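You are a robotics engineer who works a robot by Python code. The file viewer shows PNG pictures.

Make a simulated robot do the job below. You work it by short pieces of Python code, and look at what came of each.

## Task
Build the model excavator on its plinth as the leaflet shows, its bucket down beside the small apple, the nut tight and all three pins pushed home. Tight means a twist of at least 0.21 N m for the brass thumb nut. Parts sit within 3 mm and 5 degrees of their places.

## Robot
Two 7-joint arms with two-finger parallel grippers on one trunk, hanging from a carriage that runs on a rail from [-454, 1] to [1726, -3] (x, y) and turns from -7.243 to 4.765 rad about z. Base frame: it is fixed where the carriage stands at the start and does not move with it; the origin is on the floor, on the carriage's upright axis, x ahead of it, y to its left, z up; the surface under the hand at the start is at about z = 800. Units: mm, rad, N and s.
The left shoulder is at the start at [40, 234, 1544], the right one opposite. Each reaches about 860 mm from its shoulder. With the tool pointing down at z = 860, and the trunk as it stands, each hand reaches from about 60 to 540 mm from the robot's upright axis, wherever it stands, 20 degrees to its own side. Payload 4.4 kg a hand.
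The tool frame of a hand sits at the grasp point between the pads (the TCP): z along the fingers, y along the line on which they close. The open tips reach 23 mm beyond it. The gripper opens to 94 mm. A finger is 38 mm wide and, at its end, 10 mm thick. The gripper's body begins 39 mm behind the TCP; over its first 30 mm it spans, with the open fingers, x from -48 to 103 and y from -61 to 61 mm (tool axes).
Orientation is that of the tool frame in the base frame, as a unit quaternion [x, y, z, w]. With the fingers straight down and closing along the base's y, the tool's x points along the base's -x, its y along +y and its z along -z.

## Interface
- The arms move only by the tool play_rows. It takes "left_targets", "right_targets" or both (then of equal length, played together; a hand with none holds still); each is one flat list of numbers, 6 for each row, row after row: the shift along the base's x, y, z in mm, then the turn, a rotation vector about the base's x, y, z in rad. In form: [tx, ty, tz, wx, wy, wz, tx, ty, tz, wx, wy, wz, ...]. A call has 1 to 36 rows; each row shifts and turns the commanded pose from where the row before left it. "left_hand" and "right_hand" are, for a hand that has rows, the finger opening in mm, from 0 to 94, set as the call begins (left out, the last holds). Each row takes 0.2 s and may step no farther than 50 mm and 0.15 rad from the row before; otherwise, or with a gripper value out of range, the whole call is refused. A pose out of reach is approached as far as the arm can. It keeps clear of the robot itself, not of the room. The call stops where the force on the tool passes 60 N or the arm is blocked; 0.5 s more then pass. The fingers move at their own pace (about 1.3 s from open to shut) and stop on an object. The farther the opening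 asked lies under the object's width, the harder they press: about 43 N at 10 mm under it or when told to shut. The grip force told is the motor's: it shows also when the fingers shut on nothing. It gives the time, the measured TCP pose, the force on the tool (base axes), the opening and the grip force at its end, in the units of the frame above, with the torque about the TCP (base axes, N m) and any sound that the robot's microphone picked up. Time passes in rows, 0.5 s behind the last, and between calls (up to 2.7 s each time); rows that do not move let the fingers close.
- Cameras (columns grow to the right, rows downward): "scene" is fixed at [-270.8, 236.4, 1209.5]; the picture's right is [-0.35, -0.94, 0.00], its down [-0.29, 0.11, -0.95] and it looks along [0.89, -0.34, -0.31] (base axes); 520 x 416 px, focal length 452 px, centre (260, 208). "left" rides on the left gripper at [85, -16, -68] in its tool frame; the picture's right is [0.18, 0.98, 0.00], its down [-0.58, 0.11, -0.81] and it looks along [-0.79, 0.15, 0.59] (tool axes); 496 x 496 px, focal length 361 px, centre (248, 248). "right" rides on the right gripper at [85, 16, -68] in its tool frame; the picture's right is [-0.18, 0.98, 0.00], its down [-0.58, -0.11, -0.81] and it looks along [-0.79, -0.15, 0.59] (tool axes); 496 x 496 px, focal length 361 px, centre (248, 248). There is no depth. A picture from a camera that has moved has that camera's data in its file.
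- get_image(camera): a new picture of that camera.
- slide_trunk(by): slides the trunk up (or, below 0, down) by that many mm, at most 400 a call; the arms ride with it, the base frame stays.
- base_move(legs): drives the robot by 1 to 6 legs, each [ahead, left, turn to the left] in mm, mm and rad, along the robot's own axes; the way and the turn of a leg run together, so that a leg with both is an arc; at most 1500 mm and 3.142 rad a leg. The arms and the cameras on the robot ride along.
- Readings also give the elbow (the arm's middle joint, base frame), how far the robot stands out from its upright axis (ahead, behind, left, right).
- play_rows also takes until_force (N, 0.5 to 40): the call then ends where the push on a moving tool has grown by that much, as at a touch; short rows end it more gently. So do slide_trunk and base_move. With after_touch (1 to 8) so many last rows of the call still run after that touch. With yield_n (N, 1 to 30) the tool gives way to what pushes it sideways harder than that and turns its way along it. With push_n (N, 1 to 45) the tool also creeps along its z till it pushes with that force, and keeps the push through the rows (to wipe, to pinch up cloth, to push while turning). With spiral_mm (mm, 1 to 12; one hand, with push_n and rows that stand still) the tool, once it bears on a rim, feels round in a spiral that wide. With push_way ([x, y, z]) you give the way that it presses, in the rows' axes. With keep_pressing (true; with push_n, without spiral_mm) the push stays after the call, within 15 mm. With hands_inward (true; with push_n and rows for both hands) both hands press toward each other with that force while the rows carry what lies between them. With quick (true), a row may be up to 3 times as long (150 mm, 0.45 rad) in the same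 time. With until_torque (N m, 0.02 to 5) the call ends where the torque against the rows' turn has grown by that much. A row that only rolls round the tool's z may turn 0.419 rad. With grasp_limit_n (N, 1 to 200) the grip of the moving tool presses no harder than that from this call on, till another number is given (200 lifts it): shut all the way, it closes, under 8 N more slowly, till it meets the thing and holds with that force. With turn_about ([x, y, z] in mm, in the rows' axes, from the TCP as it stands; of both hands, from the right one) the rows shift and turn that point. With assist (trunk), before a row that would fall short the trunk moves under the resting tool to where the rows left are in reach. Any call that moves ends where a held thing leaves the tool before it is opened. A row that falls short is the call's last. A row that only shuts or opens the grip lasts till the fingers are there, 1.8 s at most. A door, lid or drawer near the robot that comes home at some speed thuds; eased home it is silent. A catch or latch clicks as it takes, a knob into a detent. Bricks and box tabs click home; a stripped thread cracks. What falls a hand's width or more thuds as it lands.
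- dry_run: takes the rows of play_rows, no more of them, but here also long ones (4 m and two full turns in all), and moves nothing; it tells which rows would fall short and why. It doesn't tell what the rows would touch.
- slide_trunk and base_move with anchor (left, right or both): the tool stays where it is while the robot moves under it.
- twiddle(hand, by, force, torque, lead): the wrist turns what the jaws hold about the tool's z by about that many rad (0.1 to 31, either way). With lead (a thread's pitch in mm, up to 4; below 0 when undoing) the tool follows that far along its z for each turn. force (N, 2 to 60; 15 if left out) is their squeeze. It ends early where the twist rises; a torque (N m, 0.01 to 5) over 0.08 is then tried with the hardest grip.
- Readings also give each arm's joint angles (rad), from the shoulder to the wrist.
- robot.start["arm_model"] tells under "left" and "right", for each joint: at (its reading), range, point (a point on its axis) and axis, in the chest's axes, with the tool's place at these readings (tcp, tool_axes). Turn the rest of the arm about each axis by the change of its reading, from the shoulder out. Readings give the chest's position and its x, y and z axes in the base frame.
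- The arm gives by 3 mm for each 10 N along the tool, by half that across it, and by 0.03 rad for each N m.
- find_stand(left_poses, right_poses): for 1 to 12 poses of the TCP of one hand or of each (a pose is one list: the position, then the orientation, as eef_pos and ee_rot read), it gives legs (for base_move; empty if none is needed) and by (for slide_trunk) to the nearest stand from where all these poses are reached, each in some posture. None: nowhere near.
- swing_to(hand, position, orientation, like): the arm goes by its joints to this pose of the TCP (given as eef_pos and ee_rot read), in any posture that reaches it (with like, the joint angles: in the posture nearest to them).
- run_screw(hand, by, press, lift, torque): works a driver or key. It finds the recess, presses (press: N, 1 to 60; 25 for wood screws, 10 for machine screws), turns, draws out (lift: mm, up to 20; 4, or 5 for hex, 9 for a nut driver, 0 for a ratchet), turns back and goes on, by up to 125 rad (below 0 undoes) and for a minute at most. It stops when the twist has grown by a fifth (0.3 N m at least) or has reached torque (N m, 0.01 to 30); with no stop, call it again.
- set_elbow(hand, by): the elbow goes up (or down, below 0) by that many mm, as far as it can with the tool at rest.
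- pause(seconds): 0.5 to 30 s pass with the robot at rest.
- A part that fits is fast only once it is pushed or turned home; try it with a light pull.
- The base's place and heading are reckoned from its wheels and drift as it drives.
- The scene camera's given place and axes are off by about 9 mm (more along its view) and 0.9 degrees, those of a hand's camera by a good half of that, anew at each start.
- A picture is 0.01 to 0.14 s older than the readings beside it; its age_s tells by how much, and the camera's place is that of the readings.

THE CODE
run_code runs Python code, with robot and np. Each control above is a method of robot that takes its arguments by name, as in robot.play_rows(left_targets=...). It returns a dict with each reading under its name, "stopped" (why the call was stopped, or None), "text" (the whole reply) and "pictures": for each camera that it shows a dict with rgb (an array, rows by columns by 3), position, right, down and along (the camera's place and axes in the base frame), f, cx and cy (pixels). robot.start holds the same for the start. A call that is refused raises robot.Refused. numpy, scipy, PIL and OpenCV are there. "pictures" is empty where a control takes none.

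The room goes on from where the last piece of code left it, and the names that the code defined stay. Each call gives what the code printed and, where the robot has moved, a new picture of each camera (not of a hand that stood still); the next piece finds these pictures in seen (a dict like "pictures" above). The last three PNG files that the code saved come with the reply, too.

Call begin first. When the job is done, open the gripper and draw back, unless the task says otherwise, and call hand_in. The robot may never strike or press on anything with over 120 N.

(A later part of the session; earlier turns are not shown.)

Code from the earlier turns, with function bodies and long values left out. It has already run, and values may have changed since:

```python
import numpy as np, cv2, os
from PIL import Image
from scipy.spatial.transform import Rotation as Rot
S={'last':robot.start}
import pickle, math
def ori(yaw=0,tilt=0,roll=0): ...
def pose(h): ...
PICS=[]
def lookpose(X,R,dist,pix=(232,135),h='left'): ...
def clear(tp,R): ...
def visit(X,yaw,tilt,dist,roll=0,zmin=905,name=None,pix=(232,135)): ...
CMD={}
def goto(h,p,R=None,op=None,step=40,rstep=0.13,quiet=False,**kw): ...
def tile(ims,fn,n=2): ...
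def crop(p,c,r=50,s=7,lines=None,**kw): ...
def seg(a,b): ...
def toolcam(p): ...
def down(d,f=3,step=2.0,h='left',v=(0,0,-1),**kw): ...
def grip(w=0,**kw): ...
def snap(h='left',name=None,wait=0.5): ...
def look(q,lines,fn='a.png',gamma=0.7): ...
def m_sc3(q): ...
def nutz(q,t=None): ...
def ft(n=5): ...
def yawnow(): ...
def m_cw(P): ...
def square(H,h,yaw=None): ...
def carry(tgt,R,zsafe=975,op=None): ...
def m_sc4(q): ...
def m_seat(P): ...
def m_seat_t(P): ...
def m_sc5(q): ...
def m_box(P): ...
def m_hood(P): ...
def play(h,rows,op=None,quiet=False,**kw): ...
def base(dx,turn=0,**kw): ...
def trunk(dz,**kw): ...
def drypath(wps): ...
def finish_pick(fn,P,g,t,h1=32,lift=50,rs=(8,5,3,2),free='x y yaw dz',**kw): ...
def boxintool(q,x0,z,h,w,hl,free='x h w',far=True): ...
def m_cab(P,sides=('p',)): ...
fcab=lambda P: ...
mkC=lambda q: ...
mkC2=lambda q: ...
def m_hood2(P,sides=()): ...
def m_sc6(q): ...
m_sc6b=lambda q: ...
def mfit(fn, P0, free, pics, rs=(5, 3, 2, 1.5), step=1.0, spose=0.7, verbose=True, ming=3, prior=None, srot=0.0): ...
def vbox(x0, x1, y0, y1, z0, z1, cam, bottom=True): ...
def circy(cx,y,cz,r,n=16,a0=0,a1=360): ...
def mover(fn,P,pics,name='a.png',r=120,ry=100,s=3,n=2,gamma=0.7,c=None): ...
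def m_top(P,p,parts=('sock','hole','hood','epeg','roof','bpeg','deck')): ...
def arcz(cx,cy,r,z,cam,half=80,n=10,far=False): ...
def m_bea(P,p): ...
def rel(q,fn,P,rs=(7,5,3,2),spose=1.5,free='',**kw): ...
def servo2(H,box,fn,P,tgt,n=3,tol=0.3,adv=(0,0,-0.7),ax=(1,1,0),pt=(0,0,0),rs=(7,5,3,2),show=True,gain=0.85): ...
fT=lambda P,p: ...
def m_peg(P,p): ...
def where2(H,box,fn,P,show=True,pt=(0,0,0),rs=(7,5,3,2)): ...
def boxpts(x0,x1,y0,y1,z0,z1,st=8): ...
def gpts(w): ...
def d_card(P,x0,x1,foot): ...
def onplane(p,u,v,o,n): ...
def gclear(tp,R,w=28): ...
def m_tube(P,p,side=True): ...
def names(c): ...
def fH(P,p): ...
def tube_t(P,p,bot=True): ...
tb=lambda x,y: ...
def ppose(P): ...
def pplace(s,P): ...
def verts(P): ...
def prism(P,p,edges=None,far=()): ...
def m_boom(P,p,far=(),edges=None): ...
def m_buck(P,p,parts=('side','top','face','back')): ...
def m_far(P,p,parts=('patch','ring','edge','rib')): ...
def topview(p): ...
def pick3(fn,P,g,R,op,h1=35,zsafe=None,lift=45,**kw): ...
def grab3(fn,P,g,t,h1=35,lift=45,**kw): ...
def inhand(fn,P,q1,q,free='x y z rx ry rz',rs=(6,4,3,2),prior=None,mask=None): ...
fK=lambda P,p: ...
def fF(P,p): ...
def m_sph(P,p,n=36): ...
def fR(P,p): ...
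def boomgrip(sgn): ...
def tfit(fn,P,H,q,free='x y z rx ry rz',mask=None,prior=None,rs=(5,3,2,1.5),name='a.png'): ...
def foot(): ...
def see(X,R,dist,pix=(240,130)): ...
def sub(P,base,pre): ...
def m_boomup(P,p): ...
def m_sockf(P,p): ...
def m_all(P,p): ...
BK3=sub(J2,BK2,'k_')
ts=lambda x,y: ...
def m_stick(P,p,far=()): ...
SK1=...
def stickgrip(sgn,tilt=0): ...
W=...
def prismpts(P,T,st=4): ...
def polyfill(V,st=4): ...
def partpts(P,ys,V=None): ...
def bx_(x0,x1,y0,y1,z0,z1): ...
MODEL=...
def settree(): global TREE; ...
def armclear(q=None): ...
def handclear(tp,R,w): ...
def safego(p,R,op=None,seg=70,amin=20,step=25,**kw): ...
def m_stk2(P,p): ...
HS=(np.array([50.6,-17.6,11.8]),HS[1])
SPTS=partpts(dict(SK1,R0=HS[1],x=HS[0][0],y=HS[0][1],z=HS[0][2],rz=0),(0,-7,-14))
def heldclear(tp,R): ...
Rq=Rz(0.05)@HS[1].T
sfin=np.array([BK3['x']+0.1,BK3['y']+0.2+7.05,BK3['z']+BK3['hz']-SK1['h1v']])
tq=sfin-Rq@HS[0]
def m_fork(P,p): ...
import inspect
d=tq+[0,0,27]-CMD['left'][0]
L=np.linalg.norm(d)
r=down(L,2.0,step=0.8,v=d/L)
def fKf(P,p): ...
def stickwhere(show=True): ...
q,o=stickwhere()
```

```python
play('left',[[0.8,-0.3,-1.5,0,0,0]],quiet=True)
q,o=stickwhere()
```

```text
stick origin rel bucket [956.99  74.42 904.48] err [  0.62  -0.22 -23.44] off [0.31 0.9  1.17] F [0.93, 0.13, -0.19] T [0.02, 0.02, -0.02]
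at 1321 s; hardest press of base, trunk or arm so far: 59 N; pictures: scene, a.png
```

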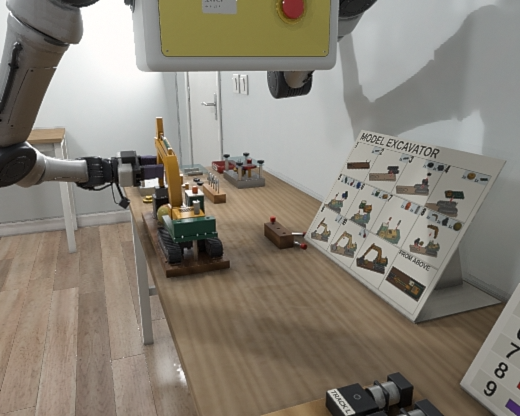

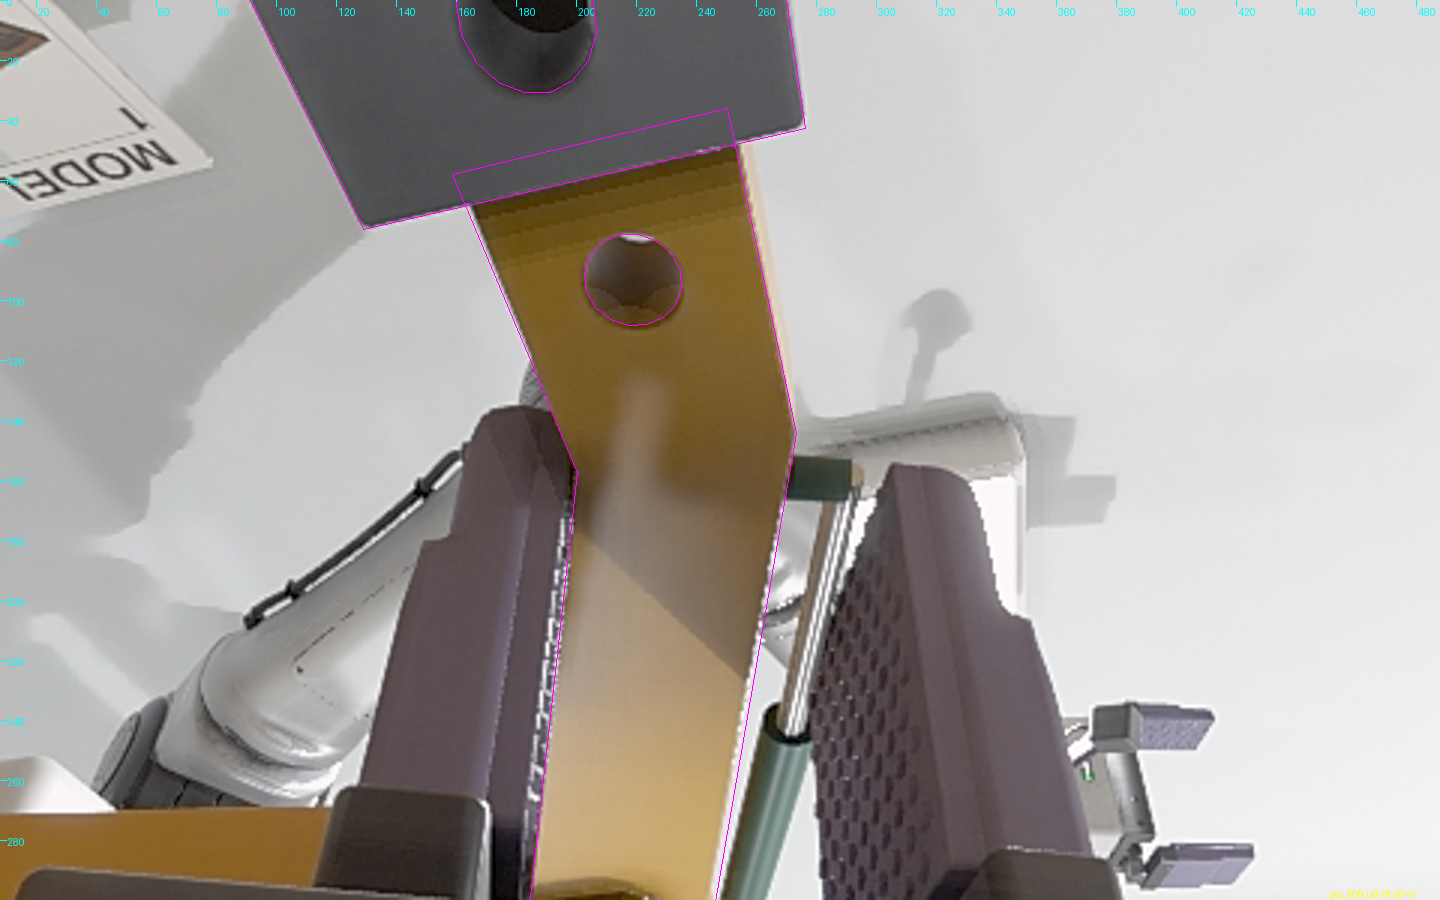

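```python
play('left',[[0.5,-0.1,-0.3,0,0,0]],quiet=True)
r=down(9,2.5,step=0.6); print(r['stopped'])
q,o=stickwhere(); print(CMD['left'][0]-tq)
```

```text
left p [953.3  87.  950.3] yaw -89.8 z [ 0.003 -1.    -0.   ] F [-0.1, -0.7, 0.3] T [-0.02, 0.0, 0.0] w 33.3 gf 42.9 | stop: None 
None
stick origin rel bucket [957.46  74.25 895.29] err [  0.14  -0.05 -14.25] off [0.54 0.25 0.94] F [0.57, -0.55, -0.41] T [-0.02, 0.05, 0.0]
[ 1.3 -0.4 16.2]
at 1325 s; hardest press of base, trunk or arm so far: 59 N; pictures: scene, left, a.png
```

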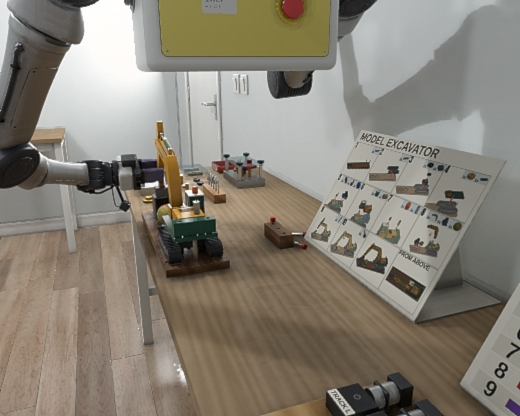

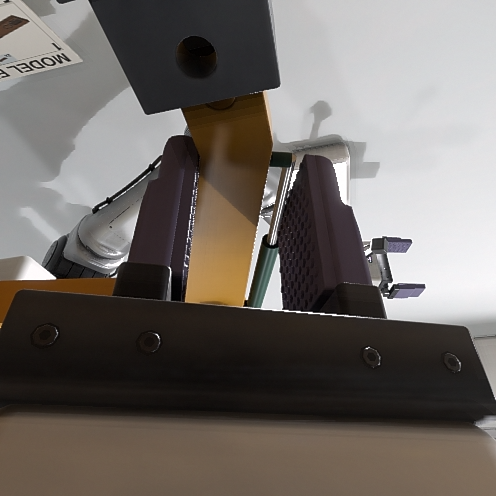

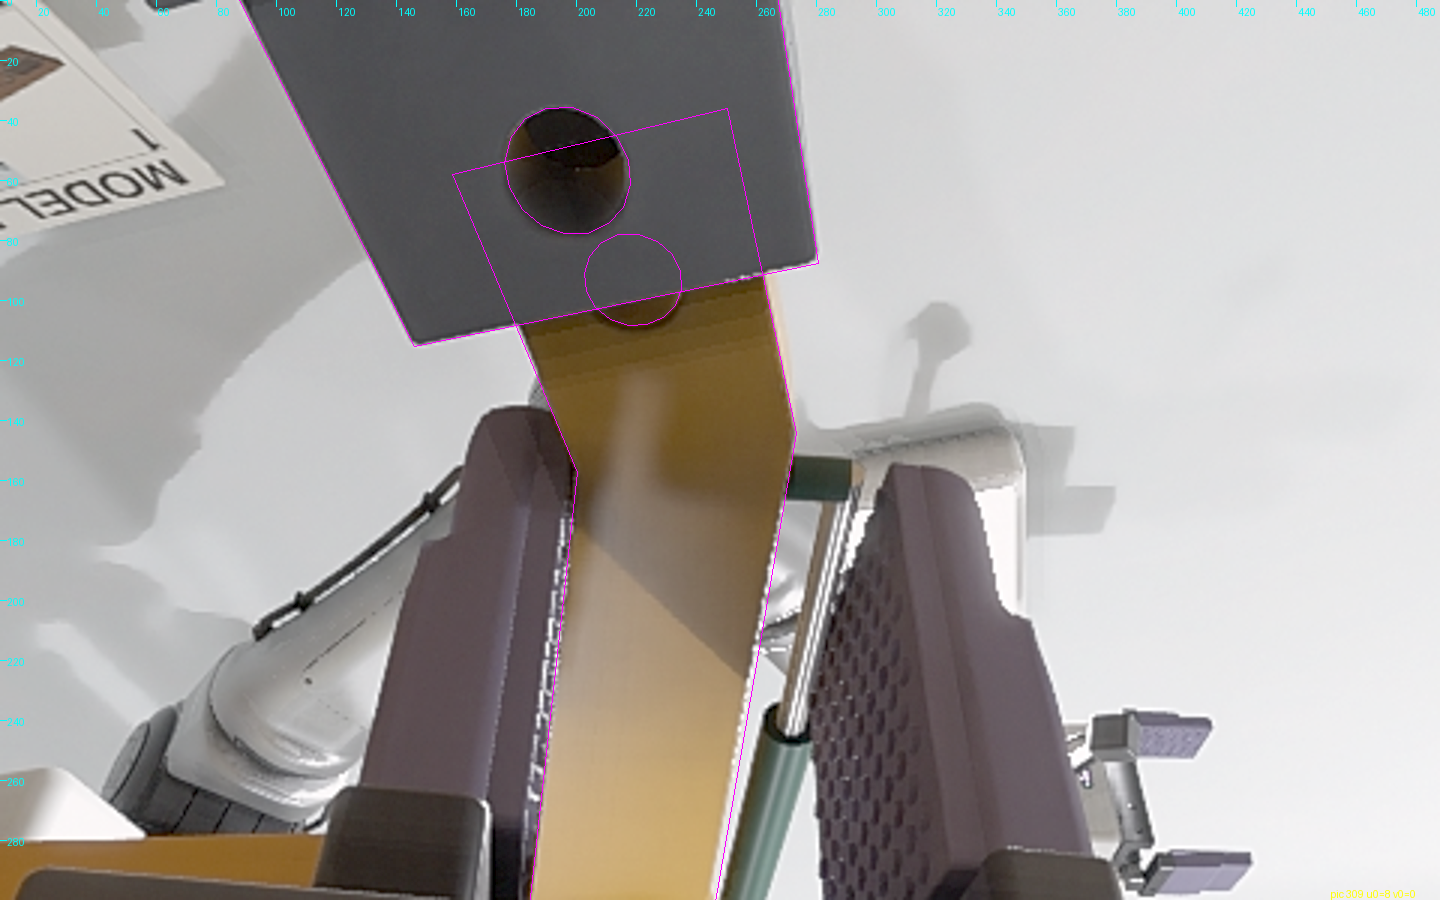

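```python
W=(tq+[1.3,-.4,-2])+gpts(33.3)@Rq.T; print('lowest hand pt',W[W[:,2].argmin()], handclear(tq+[1.3,-.4,-2],Rq,33.3))
r=down(18,3.0,step=0.7); print(r['stopped'])
q,o=stickwhere(); print(CMD['left'][0]-tq)
```

```text
Traceback (most recent call last):
  File "code223", line 1, in <module>
    W=(tq+[1.3,-.4,-2])+gpts(33.3)@Rq.T; print('lowest hand pt',W[W[:,2].argmin()], handclear(tq+[1.3,-.4,-2],Rq,33.3))
                        ~~~~~~~~~~^~~~~
ValueError: setting an array element with a sequence. The requested array has an inhomogeneous shape after 1 dimensions. The detected shape was (2,) + inhomogeneous part.
at 1325 s; hardest press of base, trunk or arm so far: 59 N; pictures: none, as the robot has not moved
```

```python
g=gpts(33.3)
for gi in g:
    W=(tq+[1.3,-.4,-2])+np.array(gi)@Rq.T; print('lowest hand pt',W[W[:,2].argmin()])
print(handclear(tq+[1.3,-.4,-2],Rq,33.3))
```

```text
lowest hand pt [934.22  124.568 903.435]
lowest hand pt [961.062 180.496 815.417]
(np.float64(3.4), np.float64(13.5))
at 1325 s; hardest press of base, trunk or arm so far: 59 N; pictures: none, as the robot has not moved
```

```python
r=down(18,3.0,step=0.7); print(r['stopped'])
q,o=stickwhere(); print(CMD['left'][0]-tq)
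```

```text
left p [955.6  85.6 935.5] yaw -90.0 z [ 0.001 -1.    -0.001] F [0.8, -0.3, 0.3] T [-0.02, 0.07, 0.04] w 33.3 gf 43.0 | stop: stopped in row 24 (left hand): the force on the tool changed by as much as was asked; the commanded pose now lies on the row's line, as far along as the tool got 
   !! ["stopped in row 24 (left hand): the force on the tool changed by as much as was asked; the commanded pose now lies on the row's line, as far along as the tool got"]
stopped in row 24 (left hand): the force on the tool changed by as much as was asked; the commanded pose now lies on the row's line, as far along as the tool got
stick origin rel bucket [957.67  74.07 881.  ] err [-0.06  0.13  0.04] off [ 1.3  -0.16  0.28] F [-0.1, -0.25, 0.27] T [0.0, 0.03, 0.03]
[ 1.53  -0.487  1.019]
at 1331 s; hardest press of base, trunk or arm so far: 59 N; pictures: scene, left, a.png
```

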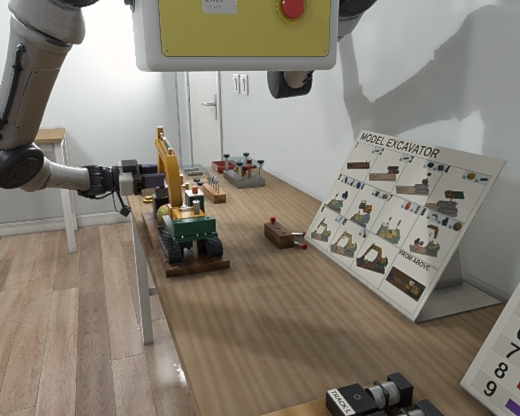

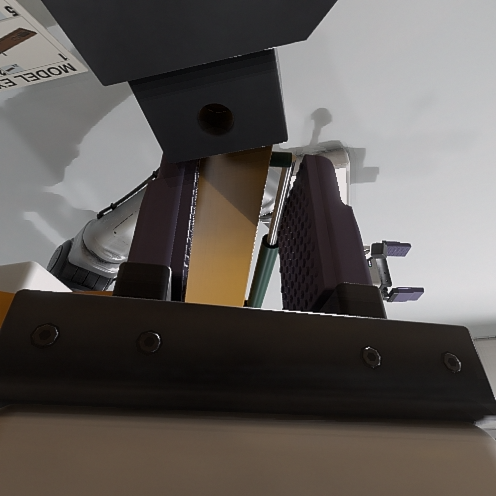

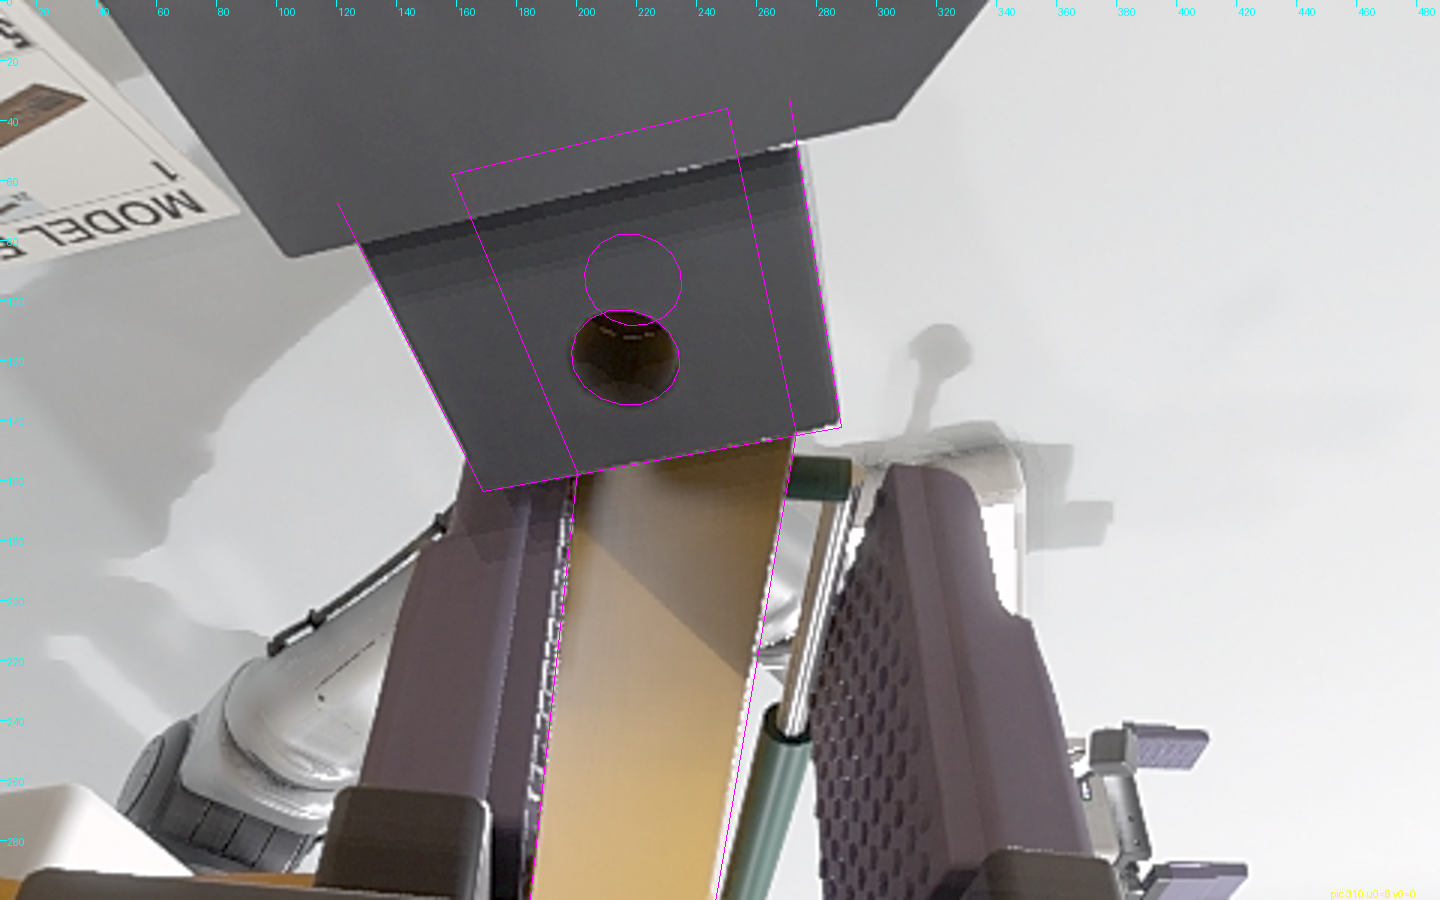

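```python
print(handclear(CMD['left'][0],Rq,44))
grip(44)
print(S['last']['left_force'] if 'left_force' in S['last'] else '')
q=snap()
Image.fromarray(crop(q,(248,150),240,3,ry=150,tick=20,gamma=0.6)).save('a.png')
r=down(45,3.0,step=3,v=(0,1,0)); print(r['stopped'])
q=snap()
Image.fromarray(crop(q,(248,150),240,3,ry=150,tick=20,gamma=0.6)).save('b.png')
```

```text
(np.float64(6.2), np.float64(13.5))
left p [954.4  85.1 934.5] yaw -90.0 z [ 0.001 -1.    -0.001] F [-0.8, -0.5, -0.1] T [0.01, 0.01, -0.02] w 44.2 gf 0.0 | stop: None 
[-0.8, -0.5, -0.1]
left p [953.5 131.9 935.1] yaw -90.0 z [ 0.001 -1.    -0.001] F [0.4, 0.6, 0.7] T [0.04, -0.02, 0.02] w 44.2 gf 0.0 | stop: None 
None
at 1336 s; hardest press of base, trunk or arm so far: 59 N; pictures: scene, left, a.png, b.png
```

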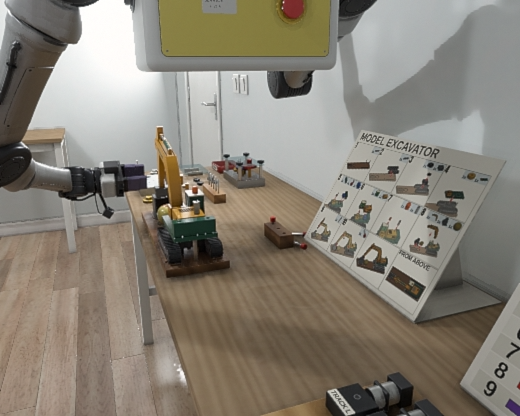

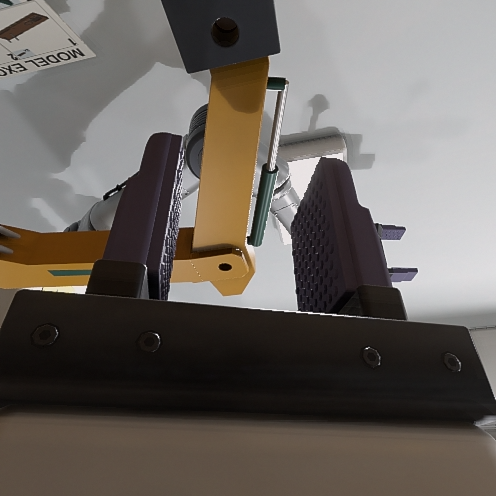

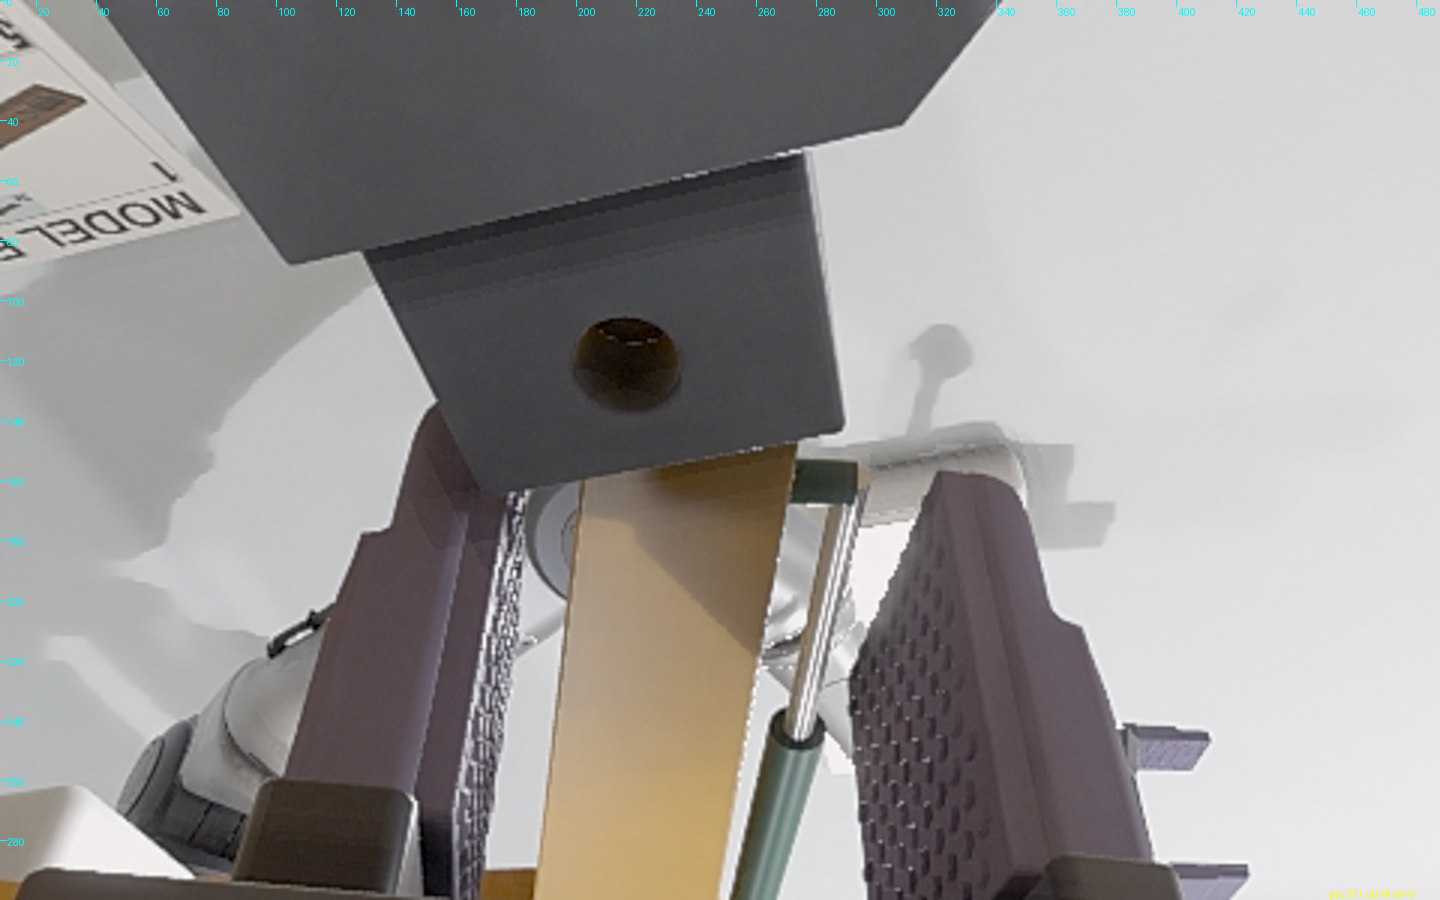

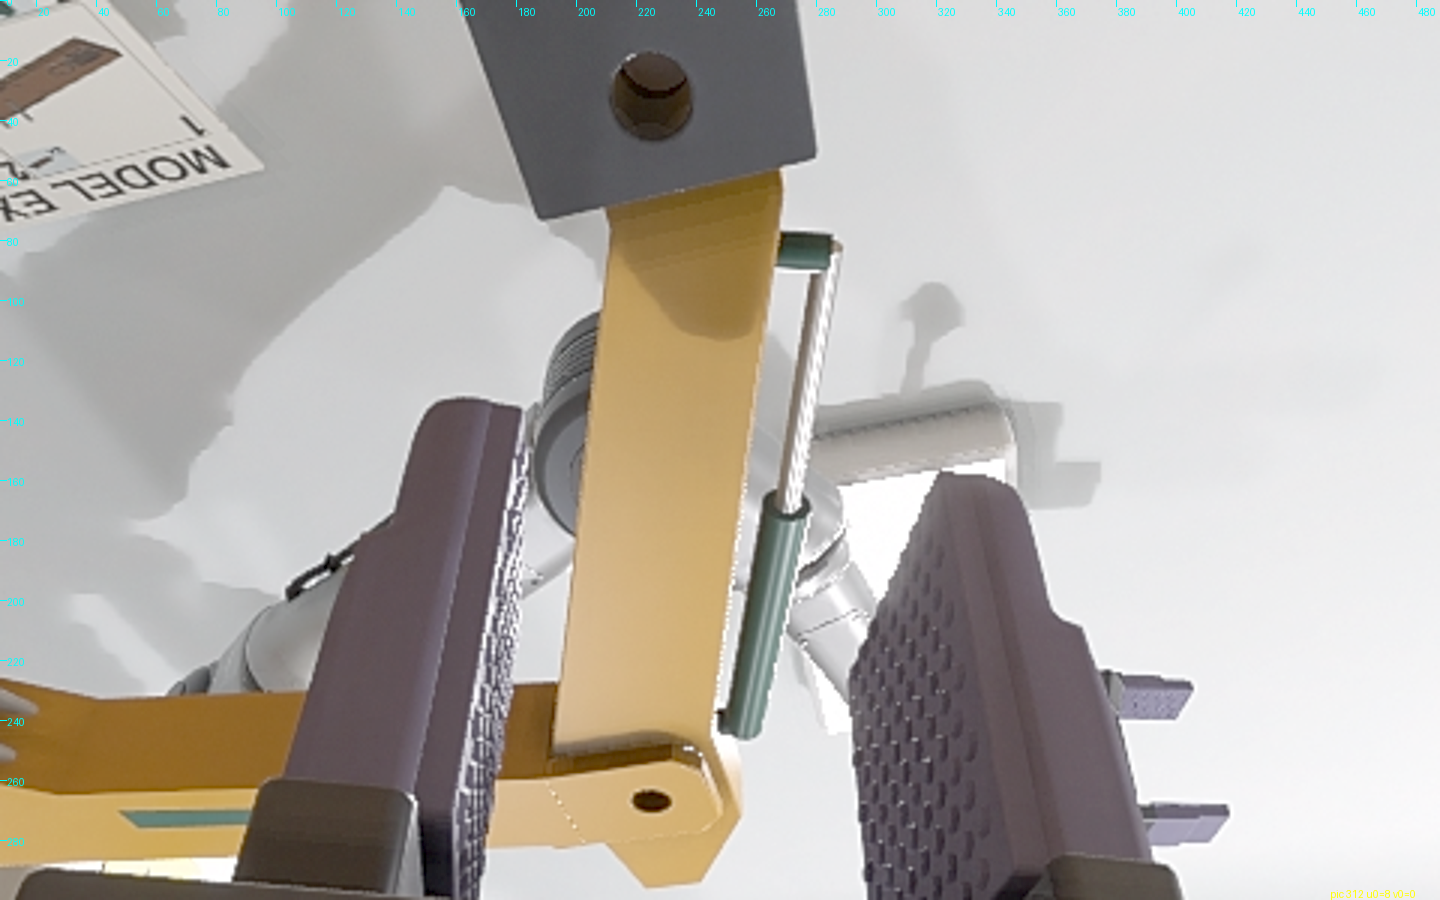

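```python
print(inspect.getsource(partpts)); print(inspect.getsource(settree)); print(type(MODEL), list(MODEL.keys()) if isinstance(MODEL,dict) else len(MODEL))
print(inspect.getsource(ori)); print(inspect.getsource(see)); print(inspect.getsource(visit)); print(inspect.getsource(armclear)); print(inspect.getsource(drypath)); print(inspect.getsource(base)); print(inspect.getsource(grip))
print(SPTS.shape)
q=PICS[-1]; tc=toolcam(q); print(tc['position'],tc['along'],tc['right'],tc['down'])
```

```text
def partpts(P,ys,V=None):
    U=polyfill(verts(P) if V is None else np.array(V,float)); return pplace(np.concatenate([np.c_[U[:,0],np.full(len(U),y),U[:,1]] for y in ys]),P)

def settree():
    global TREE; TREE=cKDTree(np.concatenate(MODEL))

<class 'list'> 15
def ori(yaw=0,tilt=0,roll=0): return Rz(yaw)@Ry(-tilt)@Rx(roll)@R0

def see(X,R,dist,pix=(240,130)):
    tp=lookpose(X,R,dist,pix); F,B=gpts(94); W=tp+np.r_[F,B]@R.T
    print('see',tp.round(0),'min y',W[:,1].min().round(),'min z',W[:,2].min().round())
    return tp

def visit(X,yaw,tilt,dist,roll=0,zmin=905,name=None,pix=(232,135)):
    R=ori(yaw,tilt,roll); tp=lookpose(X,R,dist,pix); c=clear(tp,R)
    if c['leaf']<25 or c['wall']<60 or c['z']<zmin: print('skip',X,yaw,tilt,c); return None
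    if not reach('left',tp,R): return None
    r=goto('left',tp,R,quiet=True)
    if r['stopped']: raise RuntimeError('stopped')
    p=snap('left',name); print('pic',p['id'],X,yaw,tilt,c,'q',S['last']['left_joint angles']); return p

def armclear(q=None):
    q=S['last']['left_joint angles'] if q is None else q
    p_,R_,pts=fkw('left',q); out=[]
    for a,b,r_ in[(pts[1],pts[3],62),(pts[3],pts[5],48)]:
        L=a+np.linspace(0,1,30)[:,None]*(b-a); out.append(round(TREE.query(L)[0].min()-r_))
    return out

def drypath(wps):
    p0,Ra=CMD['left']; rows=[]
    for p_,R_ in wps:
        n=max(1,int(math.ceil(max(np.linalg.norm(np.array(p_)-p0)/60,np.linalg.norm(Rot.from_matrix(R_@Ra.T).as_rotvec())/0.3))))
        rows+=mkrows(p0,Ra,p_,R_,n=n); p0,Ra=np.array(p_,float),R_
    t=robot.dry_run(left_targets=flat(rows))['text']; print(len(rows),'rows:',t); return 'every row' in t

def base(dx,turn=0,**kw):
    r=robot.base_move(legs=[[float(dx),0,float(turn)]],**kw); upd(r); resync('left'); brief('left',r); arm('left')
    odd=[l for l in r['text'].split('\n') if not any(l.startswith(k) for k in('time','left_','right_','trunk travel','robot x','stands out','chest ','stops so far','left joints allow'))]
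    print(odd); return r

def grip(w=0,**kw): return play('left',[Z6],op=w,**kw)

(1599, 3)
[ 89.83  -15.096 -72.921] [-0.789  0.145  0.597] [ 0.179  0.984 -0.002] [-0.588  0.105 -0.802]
at 1336 s; hardest press of base, trunk or arm so far: 59 N; pictures: none, as the robot has not moved
```

```python
MODEL.append(tq+[0.5,0,0]+SPTS@Rq.T); settree()
def rotto(a,b):
    a=a/np.linalg.norm(a); b=np.array(b,float)/np.linalg.norm(b); v=np.cross(a,b); s=np.linalg.norm(v)
    return Rot.from_rotvec(v/max(s,1e-9)*math.atan2(s,a@b)).as_matrix()
def pixdir(pix):
    d=tc['along']+tc['right']*(pix[0]-248)/361+tc['down']*(pix[1]-248)/361; return d/np.linalg.norm(d)
def axisview(X,R,dist,pix=(240,120),way=(0,-1,0)):
    d=pixdir(pix); Rn=rotto(R@d,way)@R; tp=np.array(X,float)-np.array(way)*dist-Rn@tc['position']; return tp,Rn
HF=np.array([921.7,80,1025.6]); HB=np.array([957.9,85.2,892.5]); HO=np.array([735.3,85,897.8])
for X in(HF,HB,HO):
    tp,Rn=axisview(X,Rq,160); F,B=gpts(44); W=tp+np.r_[F,B]@Rn.T
    print(tp.round(),Rn[:,2].round(2),handclear(tp,Rn,44),W[:,2].min().round())
tp,Rn=axisview(HF,Rq,160)
drypath([(np.array([950,170,950.]),Rq),(np.array([tp[0],170,tp[2]]),Rn),(tp,Rn)])
```

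```text
[ 915.  129. 1060.] [ 0.14 -0.83 -0.54] (np.float64(25.3), np.float64(79.5)) 989.0
[951. 134. 927.] [ 0.14 -0.83 -0.54] (np.float64(29.5), np.float64(74.9)) 856.0
[728. 134. 932.] [ 0.14 -0.83 -0.54] (np.float64(22.3), np.float64(68.9)) 861.0
4 rows: every row is in reach
at 1336 s; hardest press of base, trunk or arm so far: 59 N; pictures: scene
```

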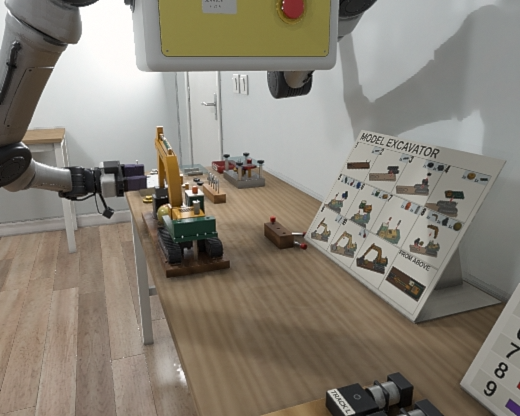

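```python
goto('left',[955,170,950],Rq,step=15,quiet=True)
tp,Rn=axisview(HB,Rq,160)
safego([tp[0],165,tp[2]+10],Rn); safego(tp,Rn)
qB=snap()
safego([tp[0],160,tp[2]+20],Rn)
tp,Rn=axisview(HF,Rq,160)
safego([tp[0],160,tp[2]],Rn); safego(tp,Rn)
qF=snap()
tile([crop(qB,HB,40,9,gamma=0.6),crop(qF,HF,40,9,gamma=0.6)],'a.png',2)
print(qB['position'],qF['position'])
```

```text
at [951. 165. 937.] hand 60.6 arm [338, 175] q [0.571, 0.833, -1.129, 1.623, 1.943, -0.642, -1.768]
at [951. 134. 927.] hand 29.5 arm [323, 143] q [0.581, 0.766, -1.159, 1.602, 1.878, -0.609, -1.714]
at [951. 160. 947.] hand 32.2 arm [338, 169] q [0.579, 0.833, -1.124, 1.648, 1.909, -0.644, -1.719]
at [ 915.  160. 1060.] hand 50.4 arm [369, 187] q [0.728, 1.033, -1.182, 2.021, 1.77, -0.6, -1.335]
at [ 915.  129. 1060.] hand 25.4 arm [361, 158] q [0.754, 0.967, -1.213, 2.033, 1.642, -0.586, -1.199]
[957.968 246.345 891.739] [ 921.025  240.447 1024.599]
at 1345 s; hardest press of base, trunk or arm so far: 59 N; pictures: scene, left, a.png
```

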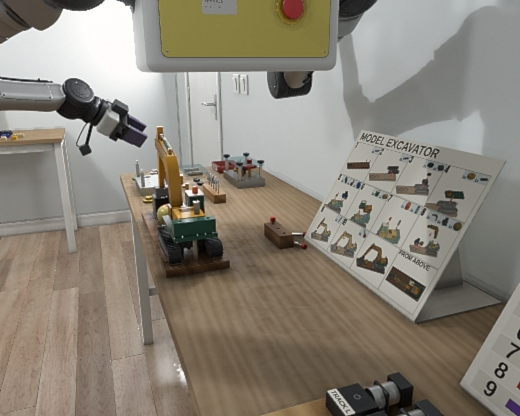

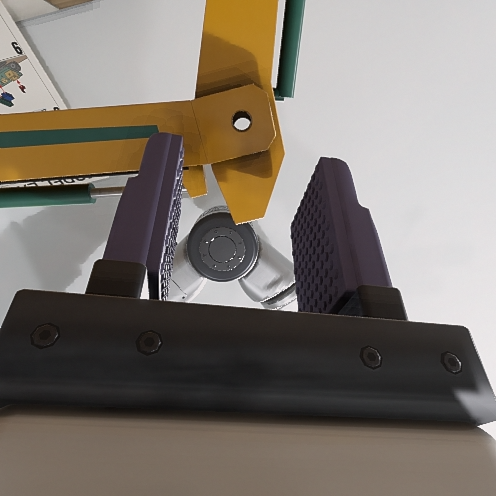

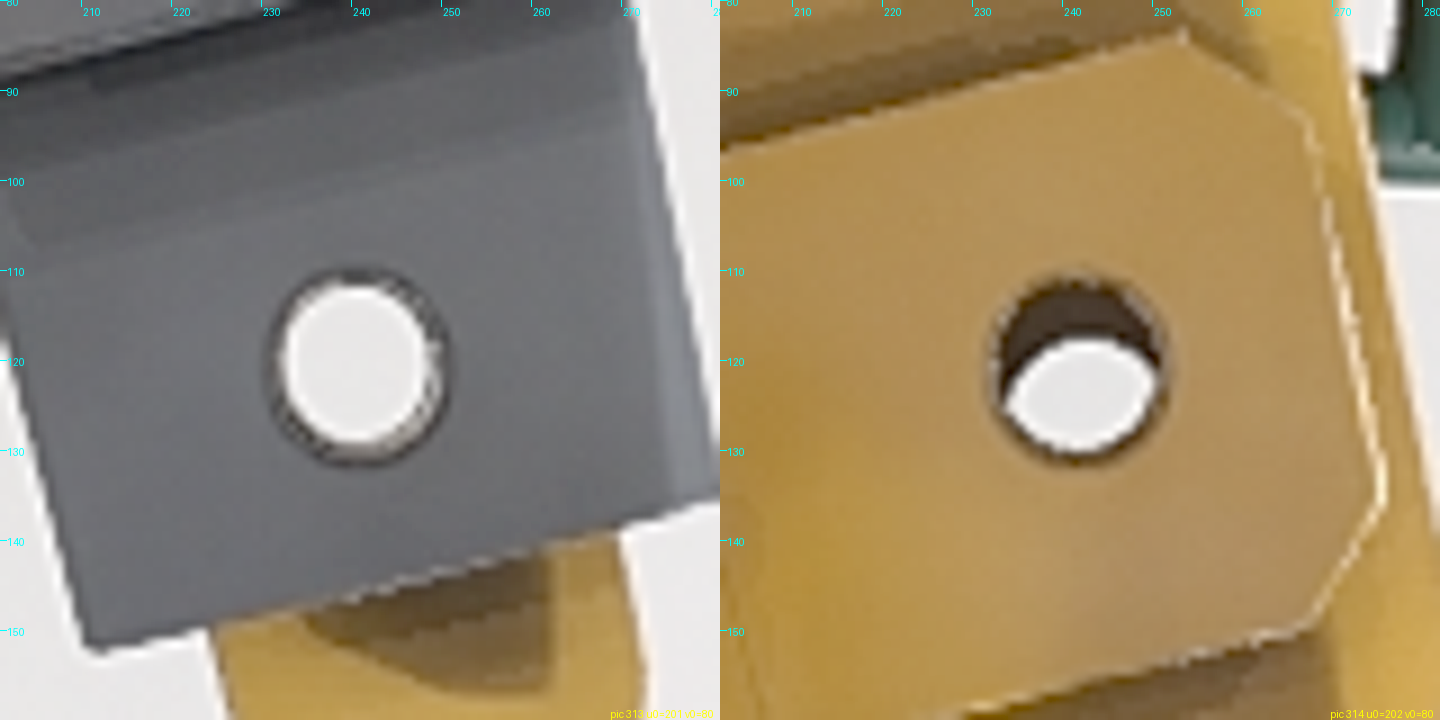

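```python
tp2,Rn2=axisview(HO,ori(-90,55),160)
print(tp2,handclear(tp2,Rn2,44))
wps=[(np.array([tp[0],175,tp[2]]),Rn),(np.array([tp2[0],175,tp2[2]+20]),Rn2),(tp2,Rn2)]
if drypath(wps):
    for p_,R_ in wps: safego(p_,R_)
    qO=snap()
    tile([crop(qO,HO,40,9,gamma=0.6),crop(qO,HO,120,3,gamma=0.6)],'a.png',2); print(qO['position'])
```

```text
[741.37 133.73 932.4 ] (np.float64(23.3), np.float64(69.3))
6 rows: every row is in reach
at [ 915.  175. 1060.] hand 29.7 arm [372, 202] q [0.698, 1.061, -1.143, 2.011, 1.829, -0.621, -1.405]
at [741. 175. 952.] hand 63.7 arm [378, 184] q [0.396, 1.141, -1.323, 2.124, 1.789, -0.483, -1.363]
at [741. 134. 932.] hand 23.3 arm [368, 141] q [0.436, 1.019, -1.395, 2.082, 1.609, -0.447, -1.19]
[734.38  243.971 897.443]
at 1350 s; hardest press of base, trunk or arm so far: 59 N; pictures: scene, left, a.png
```

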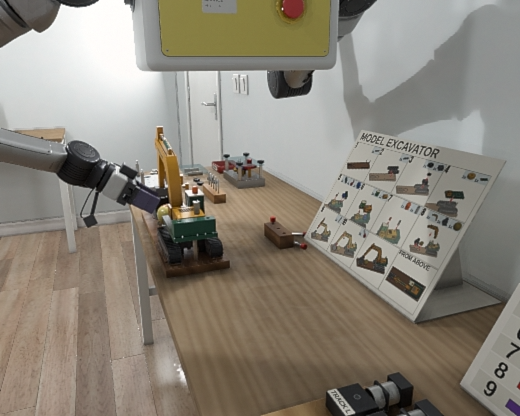

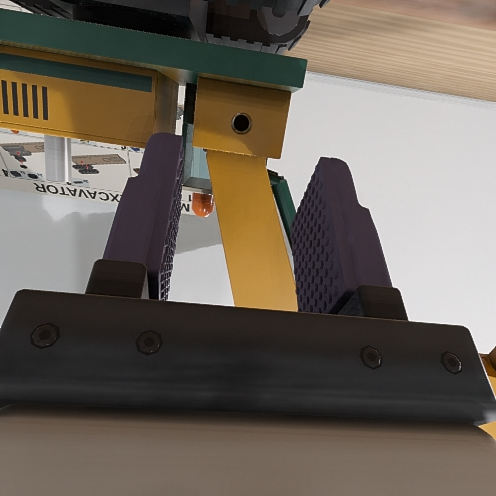

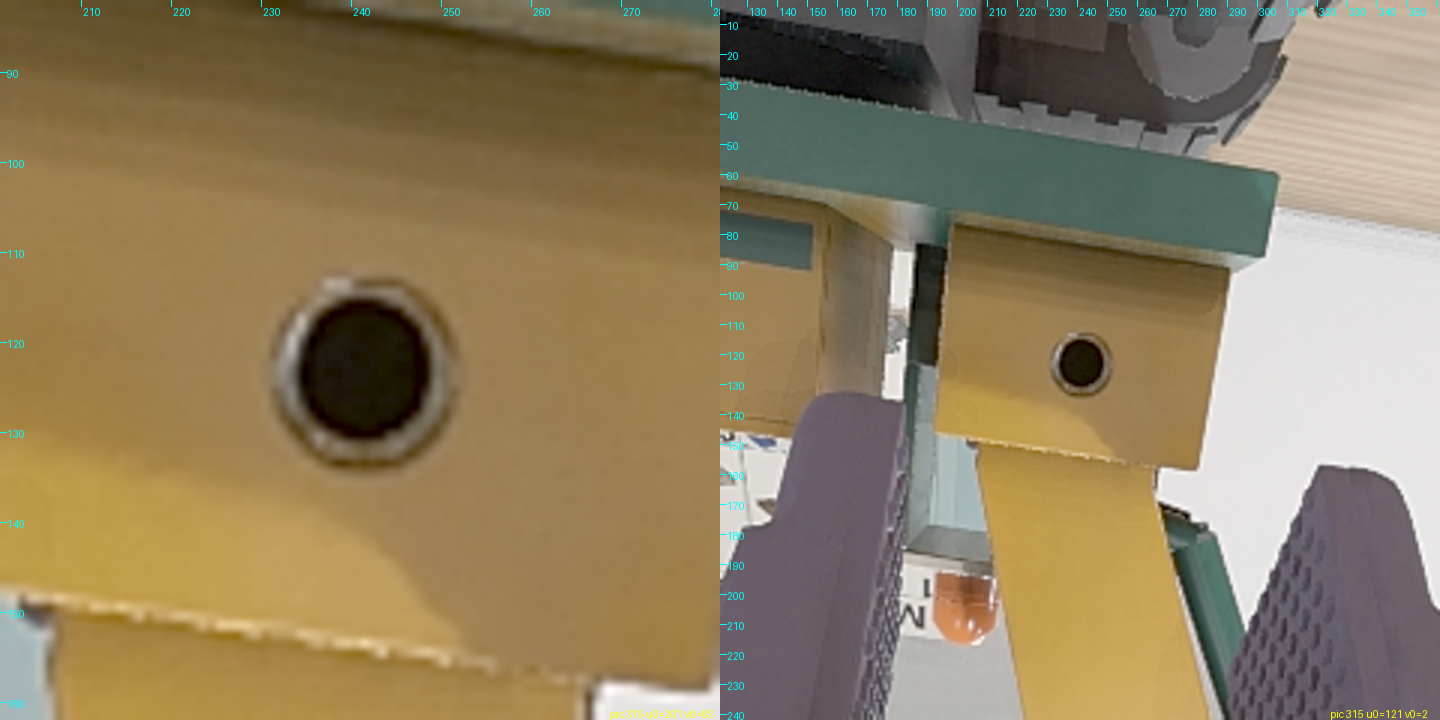

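```python
safego([760,200,990],Rn2)
safego([780,215,1040],ori(-90,10))
base(-234)
print(CMD['left'][0])
wps=[(np.array([540,80,1060.]),ori(-90,10)),(np.array([600,-60,1030.]),ori(-90,10))]
drypath(wps)
for p_,R_ in wps: print(handclear(p_,R_,44))
```

```text
at [760. 200. 990.] hand 29.8 arm [382, 216] q [0.443, 1.229, -1.262, 2.162, 1.916, -0.559, -1.407]
at [ 780.  215. 1040.] hand 90.2 arm [376, 190] q [0.787, 1.103, -1.333, 2.447, 1.035, -1.358, -0.257]
left p [ 546.5  218.5 1039.8] yaw -89.7 z [ 0.002 -0.176 -0.984] F [0.4, 0.8, -0.4] T [-0.05, -0.01, 0.03] w 44.2 gf 0.1 | stop: None 
left q [0.785, 1.103, -1.333, 2.447, 1.035, -1.356, -0.257] elbow [438.9, 554.4, 1229.1] out [697.0, 94.0, 625.0, 319.0] base [255.8, -0.3, -0.005] chest [253.4, -0.1, 1363.4]
['hardest press of base, trunk or arm so far: 59 N']
[ 546.5  218.5 1039.8]
6 rows: every row is in reach
(np.float64(116.5), np.float64(167.2))
(np.float64(101.5), np.float64(120.9))
at 1357 s; hardest press of base, trunk or arm so far: 59 N; pictures: scene, right, left
```

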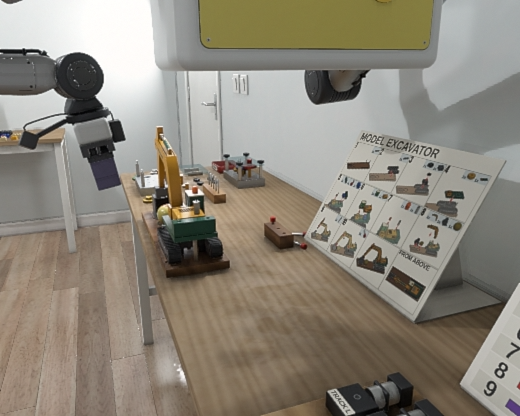

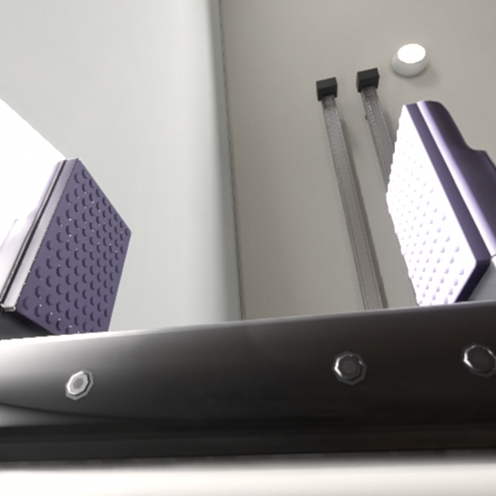

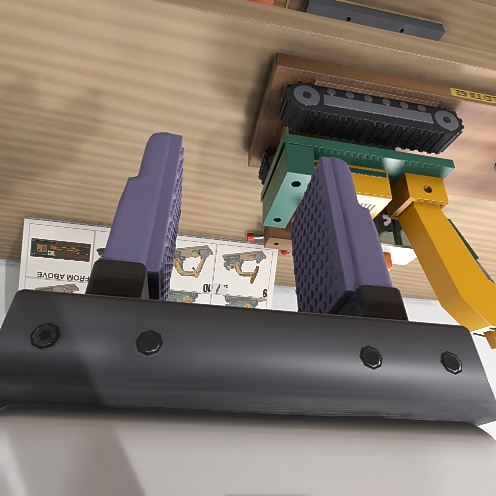

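```python
for p_,R_ in wps: safego(p_,R_,op=70)
XP=np.array([685,-205,815.])
for yaw,tilt,dist in[(-90,0,210),(-90,-10,190),(-60,0,190),(-120,0,190),(-30,0,190),(0,0,190),(-150,0,190)]:
    R=ori(yaw,tilt); tp=lookpose(XP,R,dist,(236,125)); print(yaw,tilt,tp.round(),clear(tp,R),handclear(tp,R,70))
```

```text
at [ 540.   80. 1060.] hand 110.2 arm [350, 252] q [0.848, 0.625, -1.367, 2.416, 0.981, -1.649, 0.079]
at [ 600.  -60. 1030.] hand 79.0 arm [230, 181] q [0.892, 0.232, -1.403, 1.967, 0.942, -1.621, 0.031]
-90 0 [ 685. -177.  915.] {'leaf': 68, 'wall': 223, 'z': 892} (np.float64(159.6), np.float64(80.0))
-90 -10 [ 686. -203.  900.] {'leaf': 35, 'wall': 161, 'z': 874} (np.float64(179.6), np.float64(115.5))
-60 0 [ 678. -190.  899.] {'leaf': 27, 'wall': 188, 'z': 876} (np.float64(149.7), np.float64(107.1))
-120 0 [ 695. -191.  899.] {'leaf': 47, 'wall': 187, 'z': 876} (np.float64(151.1), np.float64(84.3))
-30 0 [ 671. -195.  899.] {'leaf': 10, 'wall': 181, 'z': 876} (np.float64(145.8), np.float64(143.6))
0 0 [ 668. -204.  899.] {'leaf': 4, 'wall': 191, 'z': 876} (np.float64(157.3), np.float64(160.4))
-150 0 [ 700. -198.  899.] {'leaf': 20, 'wall': 179, 'z': 876} (np.float64(148.1), np.float64(118.5))
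at 1363 s; hardest press of base, trunk or arm so far: 59 N; pictures: scene, left
```

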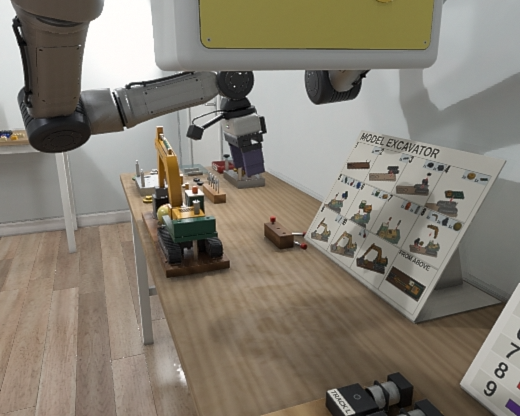

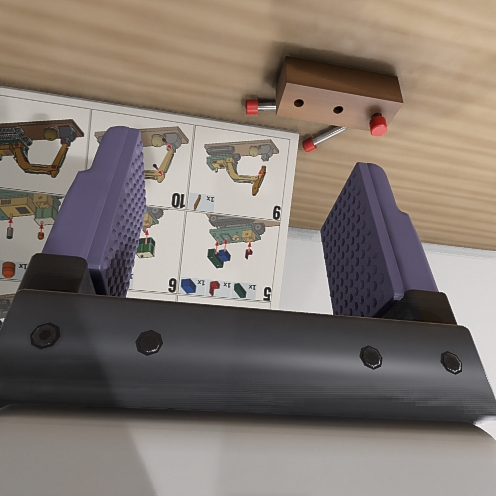

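```python
PV=[]
def vis2(X,yaw,tilt,dist,pix=(236,125),roll=0,op=70,lmin=28):
    R=ori(yaw,tilt,roll); tp=lookpose(X,R,dist,pix); c=clear(tp,R)
    if c['leaf']<lmin or c['z']<865: print('skip',c); return None
    if not drypath([(tp,R)]): return None
    safego(tp,R,op=op); p=snap(); print('pic',p['id'],c); return p
for a in[(XP,-90,0,210),(XP+[15,0,0],-120,-5,195),(XP,-90,-12,200,(236,90)),(XP+[10,10,0],-60,-5,200)]:
    p=vis2(*a)
    if p is not None: PV.append(p)
tile([crop(p,XP,120,3,gamma=0.7,ry=100) for p in PV],'a.png',2)
```

```text
4 rows: every row is in reach
at [ 685. -177.  915.] hand 72.6 arm [158, 128] q [0.895, -0.211, -1.497, 1.063, 0.892, -1.436, -0.279]
pic 316 {'leaf': 68, 'wall': 223, 'z': 892}
2 rows: every row is in reach
at [ 707. -195.  904.] hand 82.2 arm [170, 147] q [0.946, -0.347, -1.587, 0.799, 0.93, -1.374, -0.855]
pic 317 {'leaf': 49, 'wall': 167, 'z': 880}
2 rows: left hand would fall short: row 2 (row 2: joint 2 at its end (1 is at the shoulder); short by 17.0 mm and 0.279 rad; no clear posture reaches the last pose from here; it does with the tool turned by [-0.192, -0.175, -0.035] rad about the base axes; with assist the robot looks for a place from which the rows are in reach)
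4 rows: every row is in reach
at [ 688. -182.  908.] hand 92.0 arm [155, 132] q [0.873, -0.286, -1.452, 0.925, 0.855, -1.499, 0.18]
pic 318 {'leaf': 39, 'wall': 180, 'z': 884}
at 1374 s; hardest press of base, trunk or arm so far: 59 N; pictures: scene, left, a.png
```

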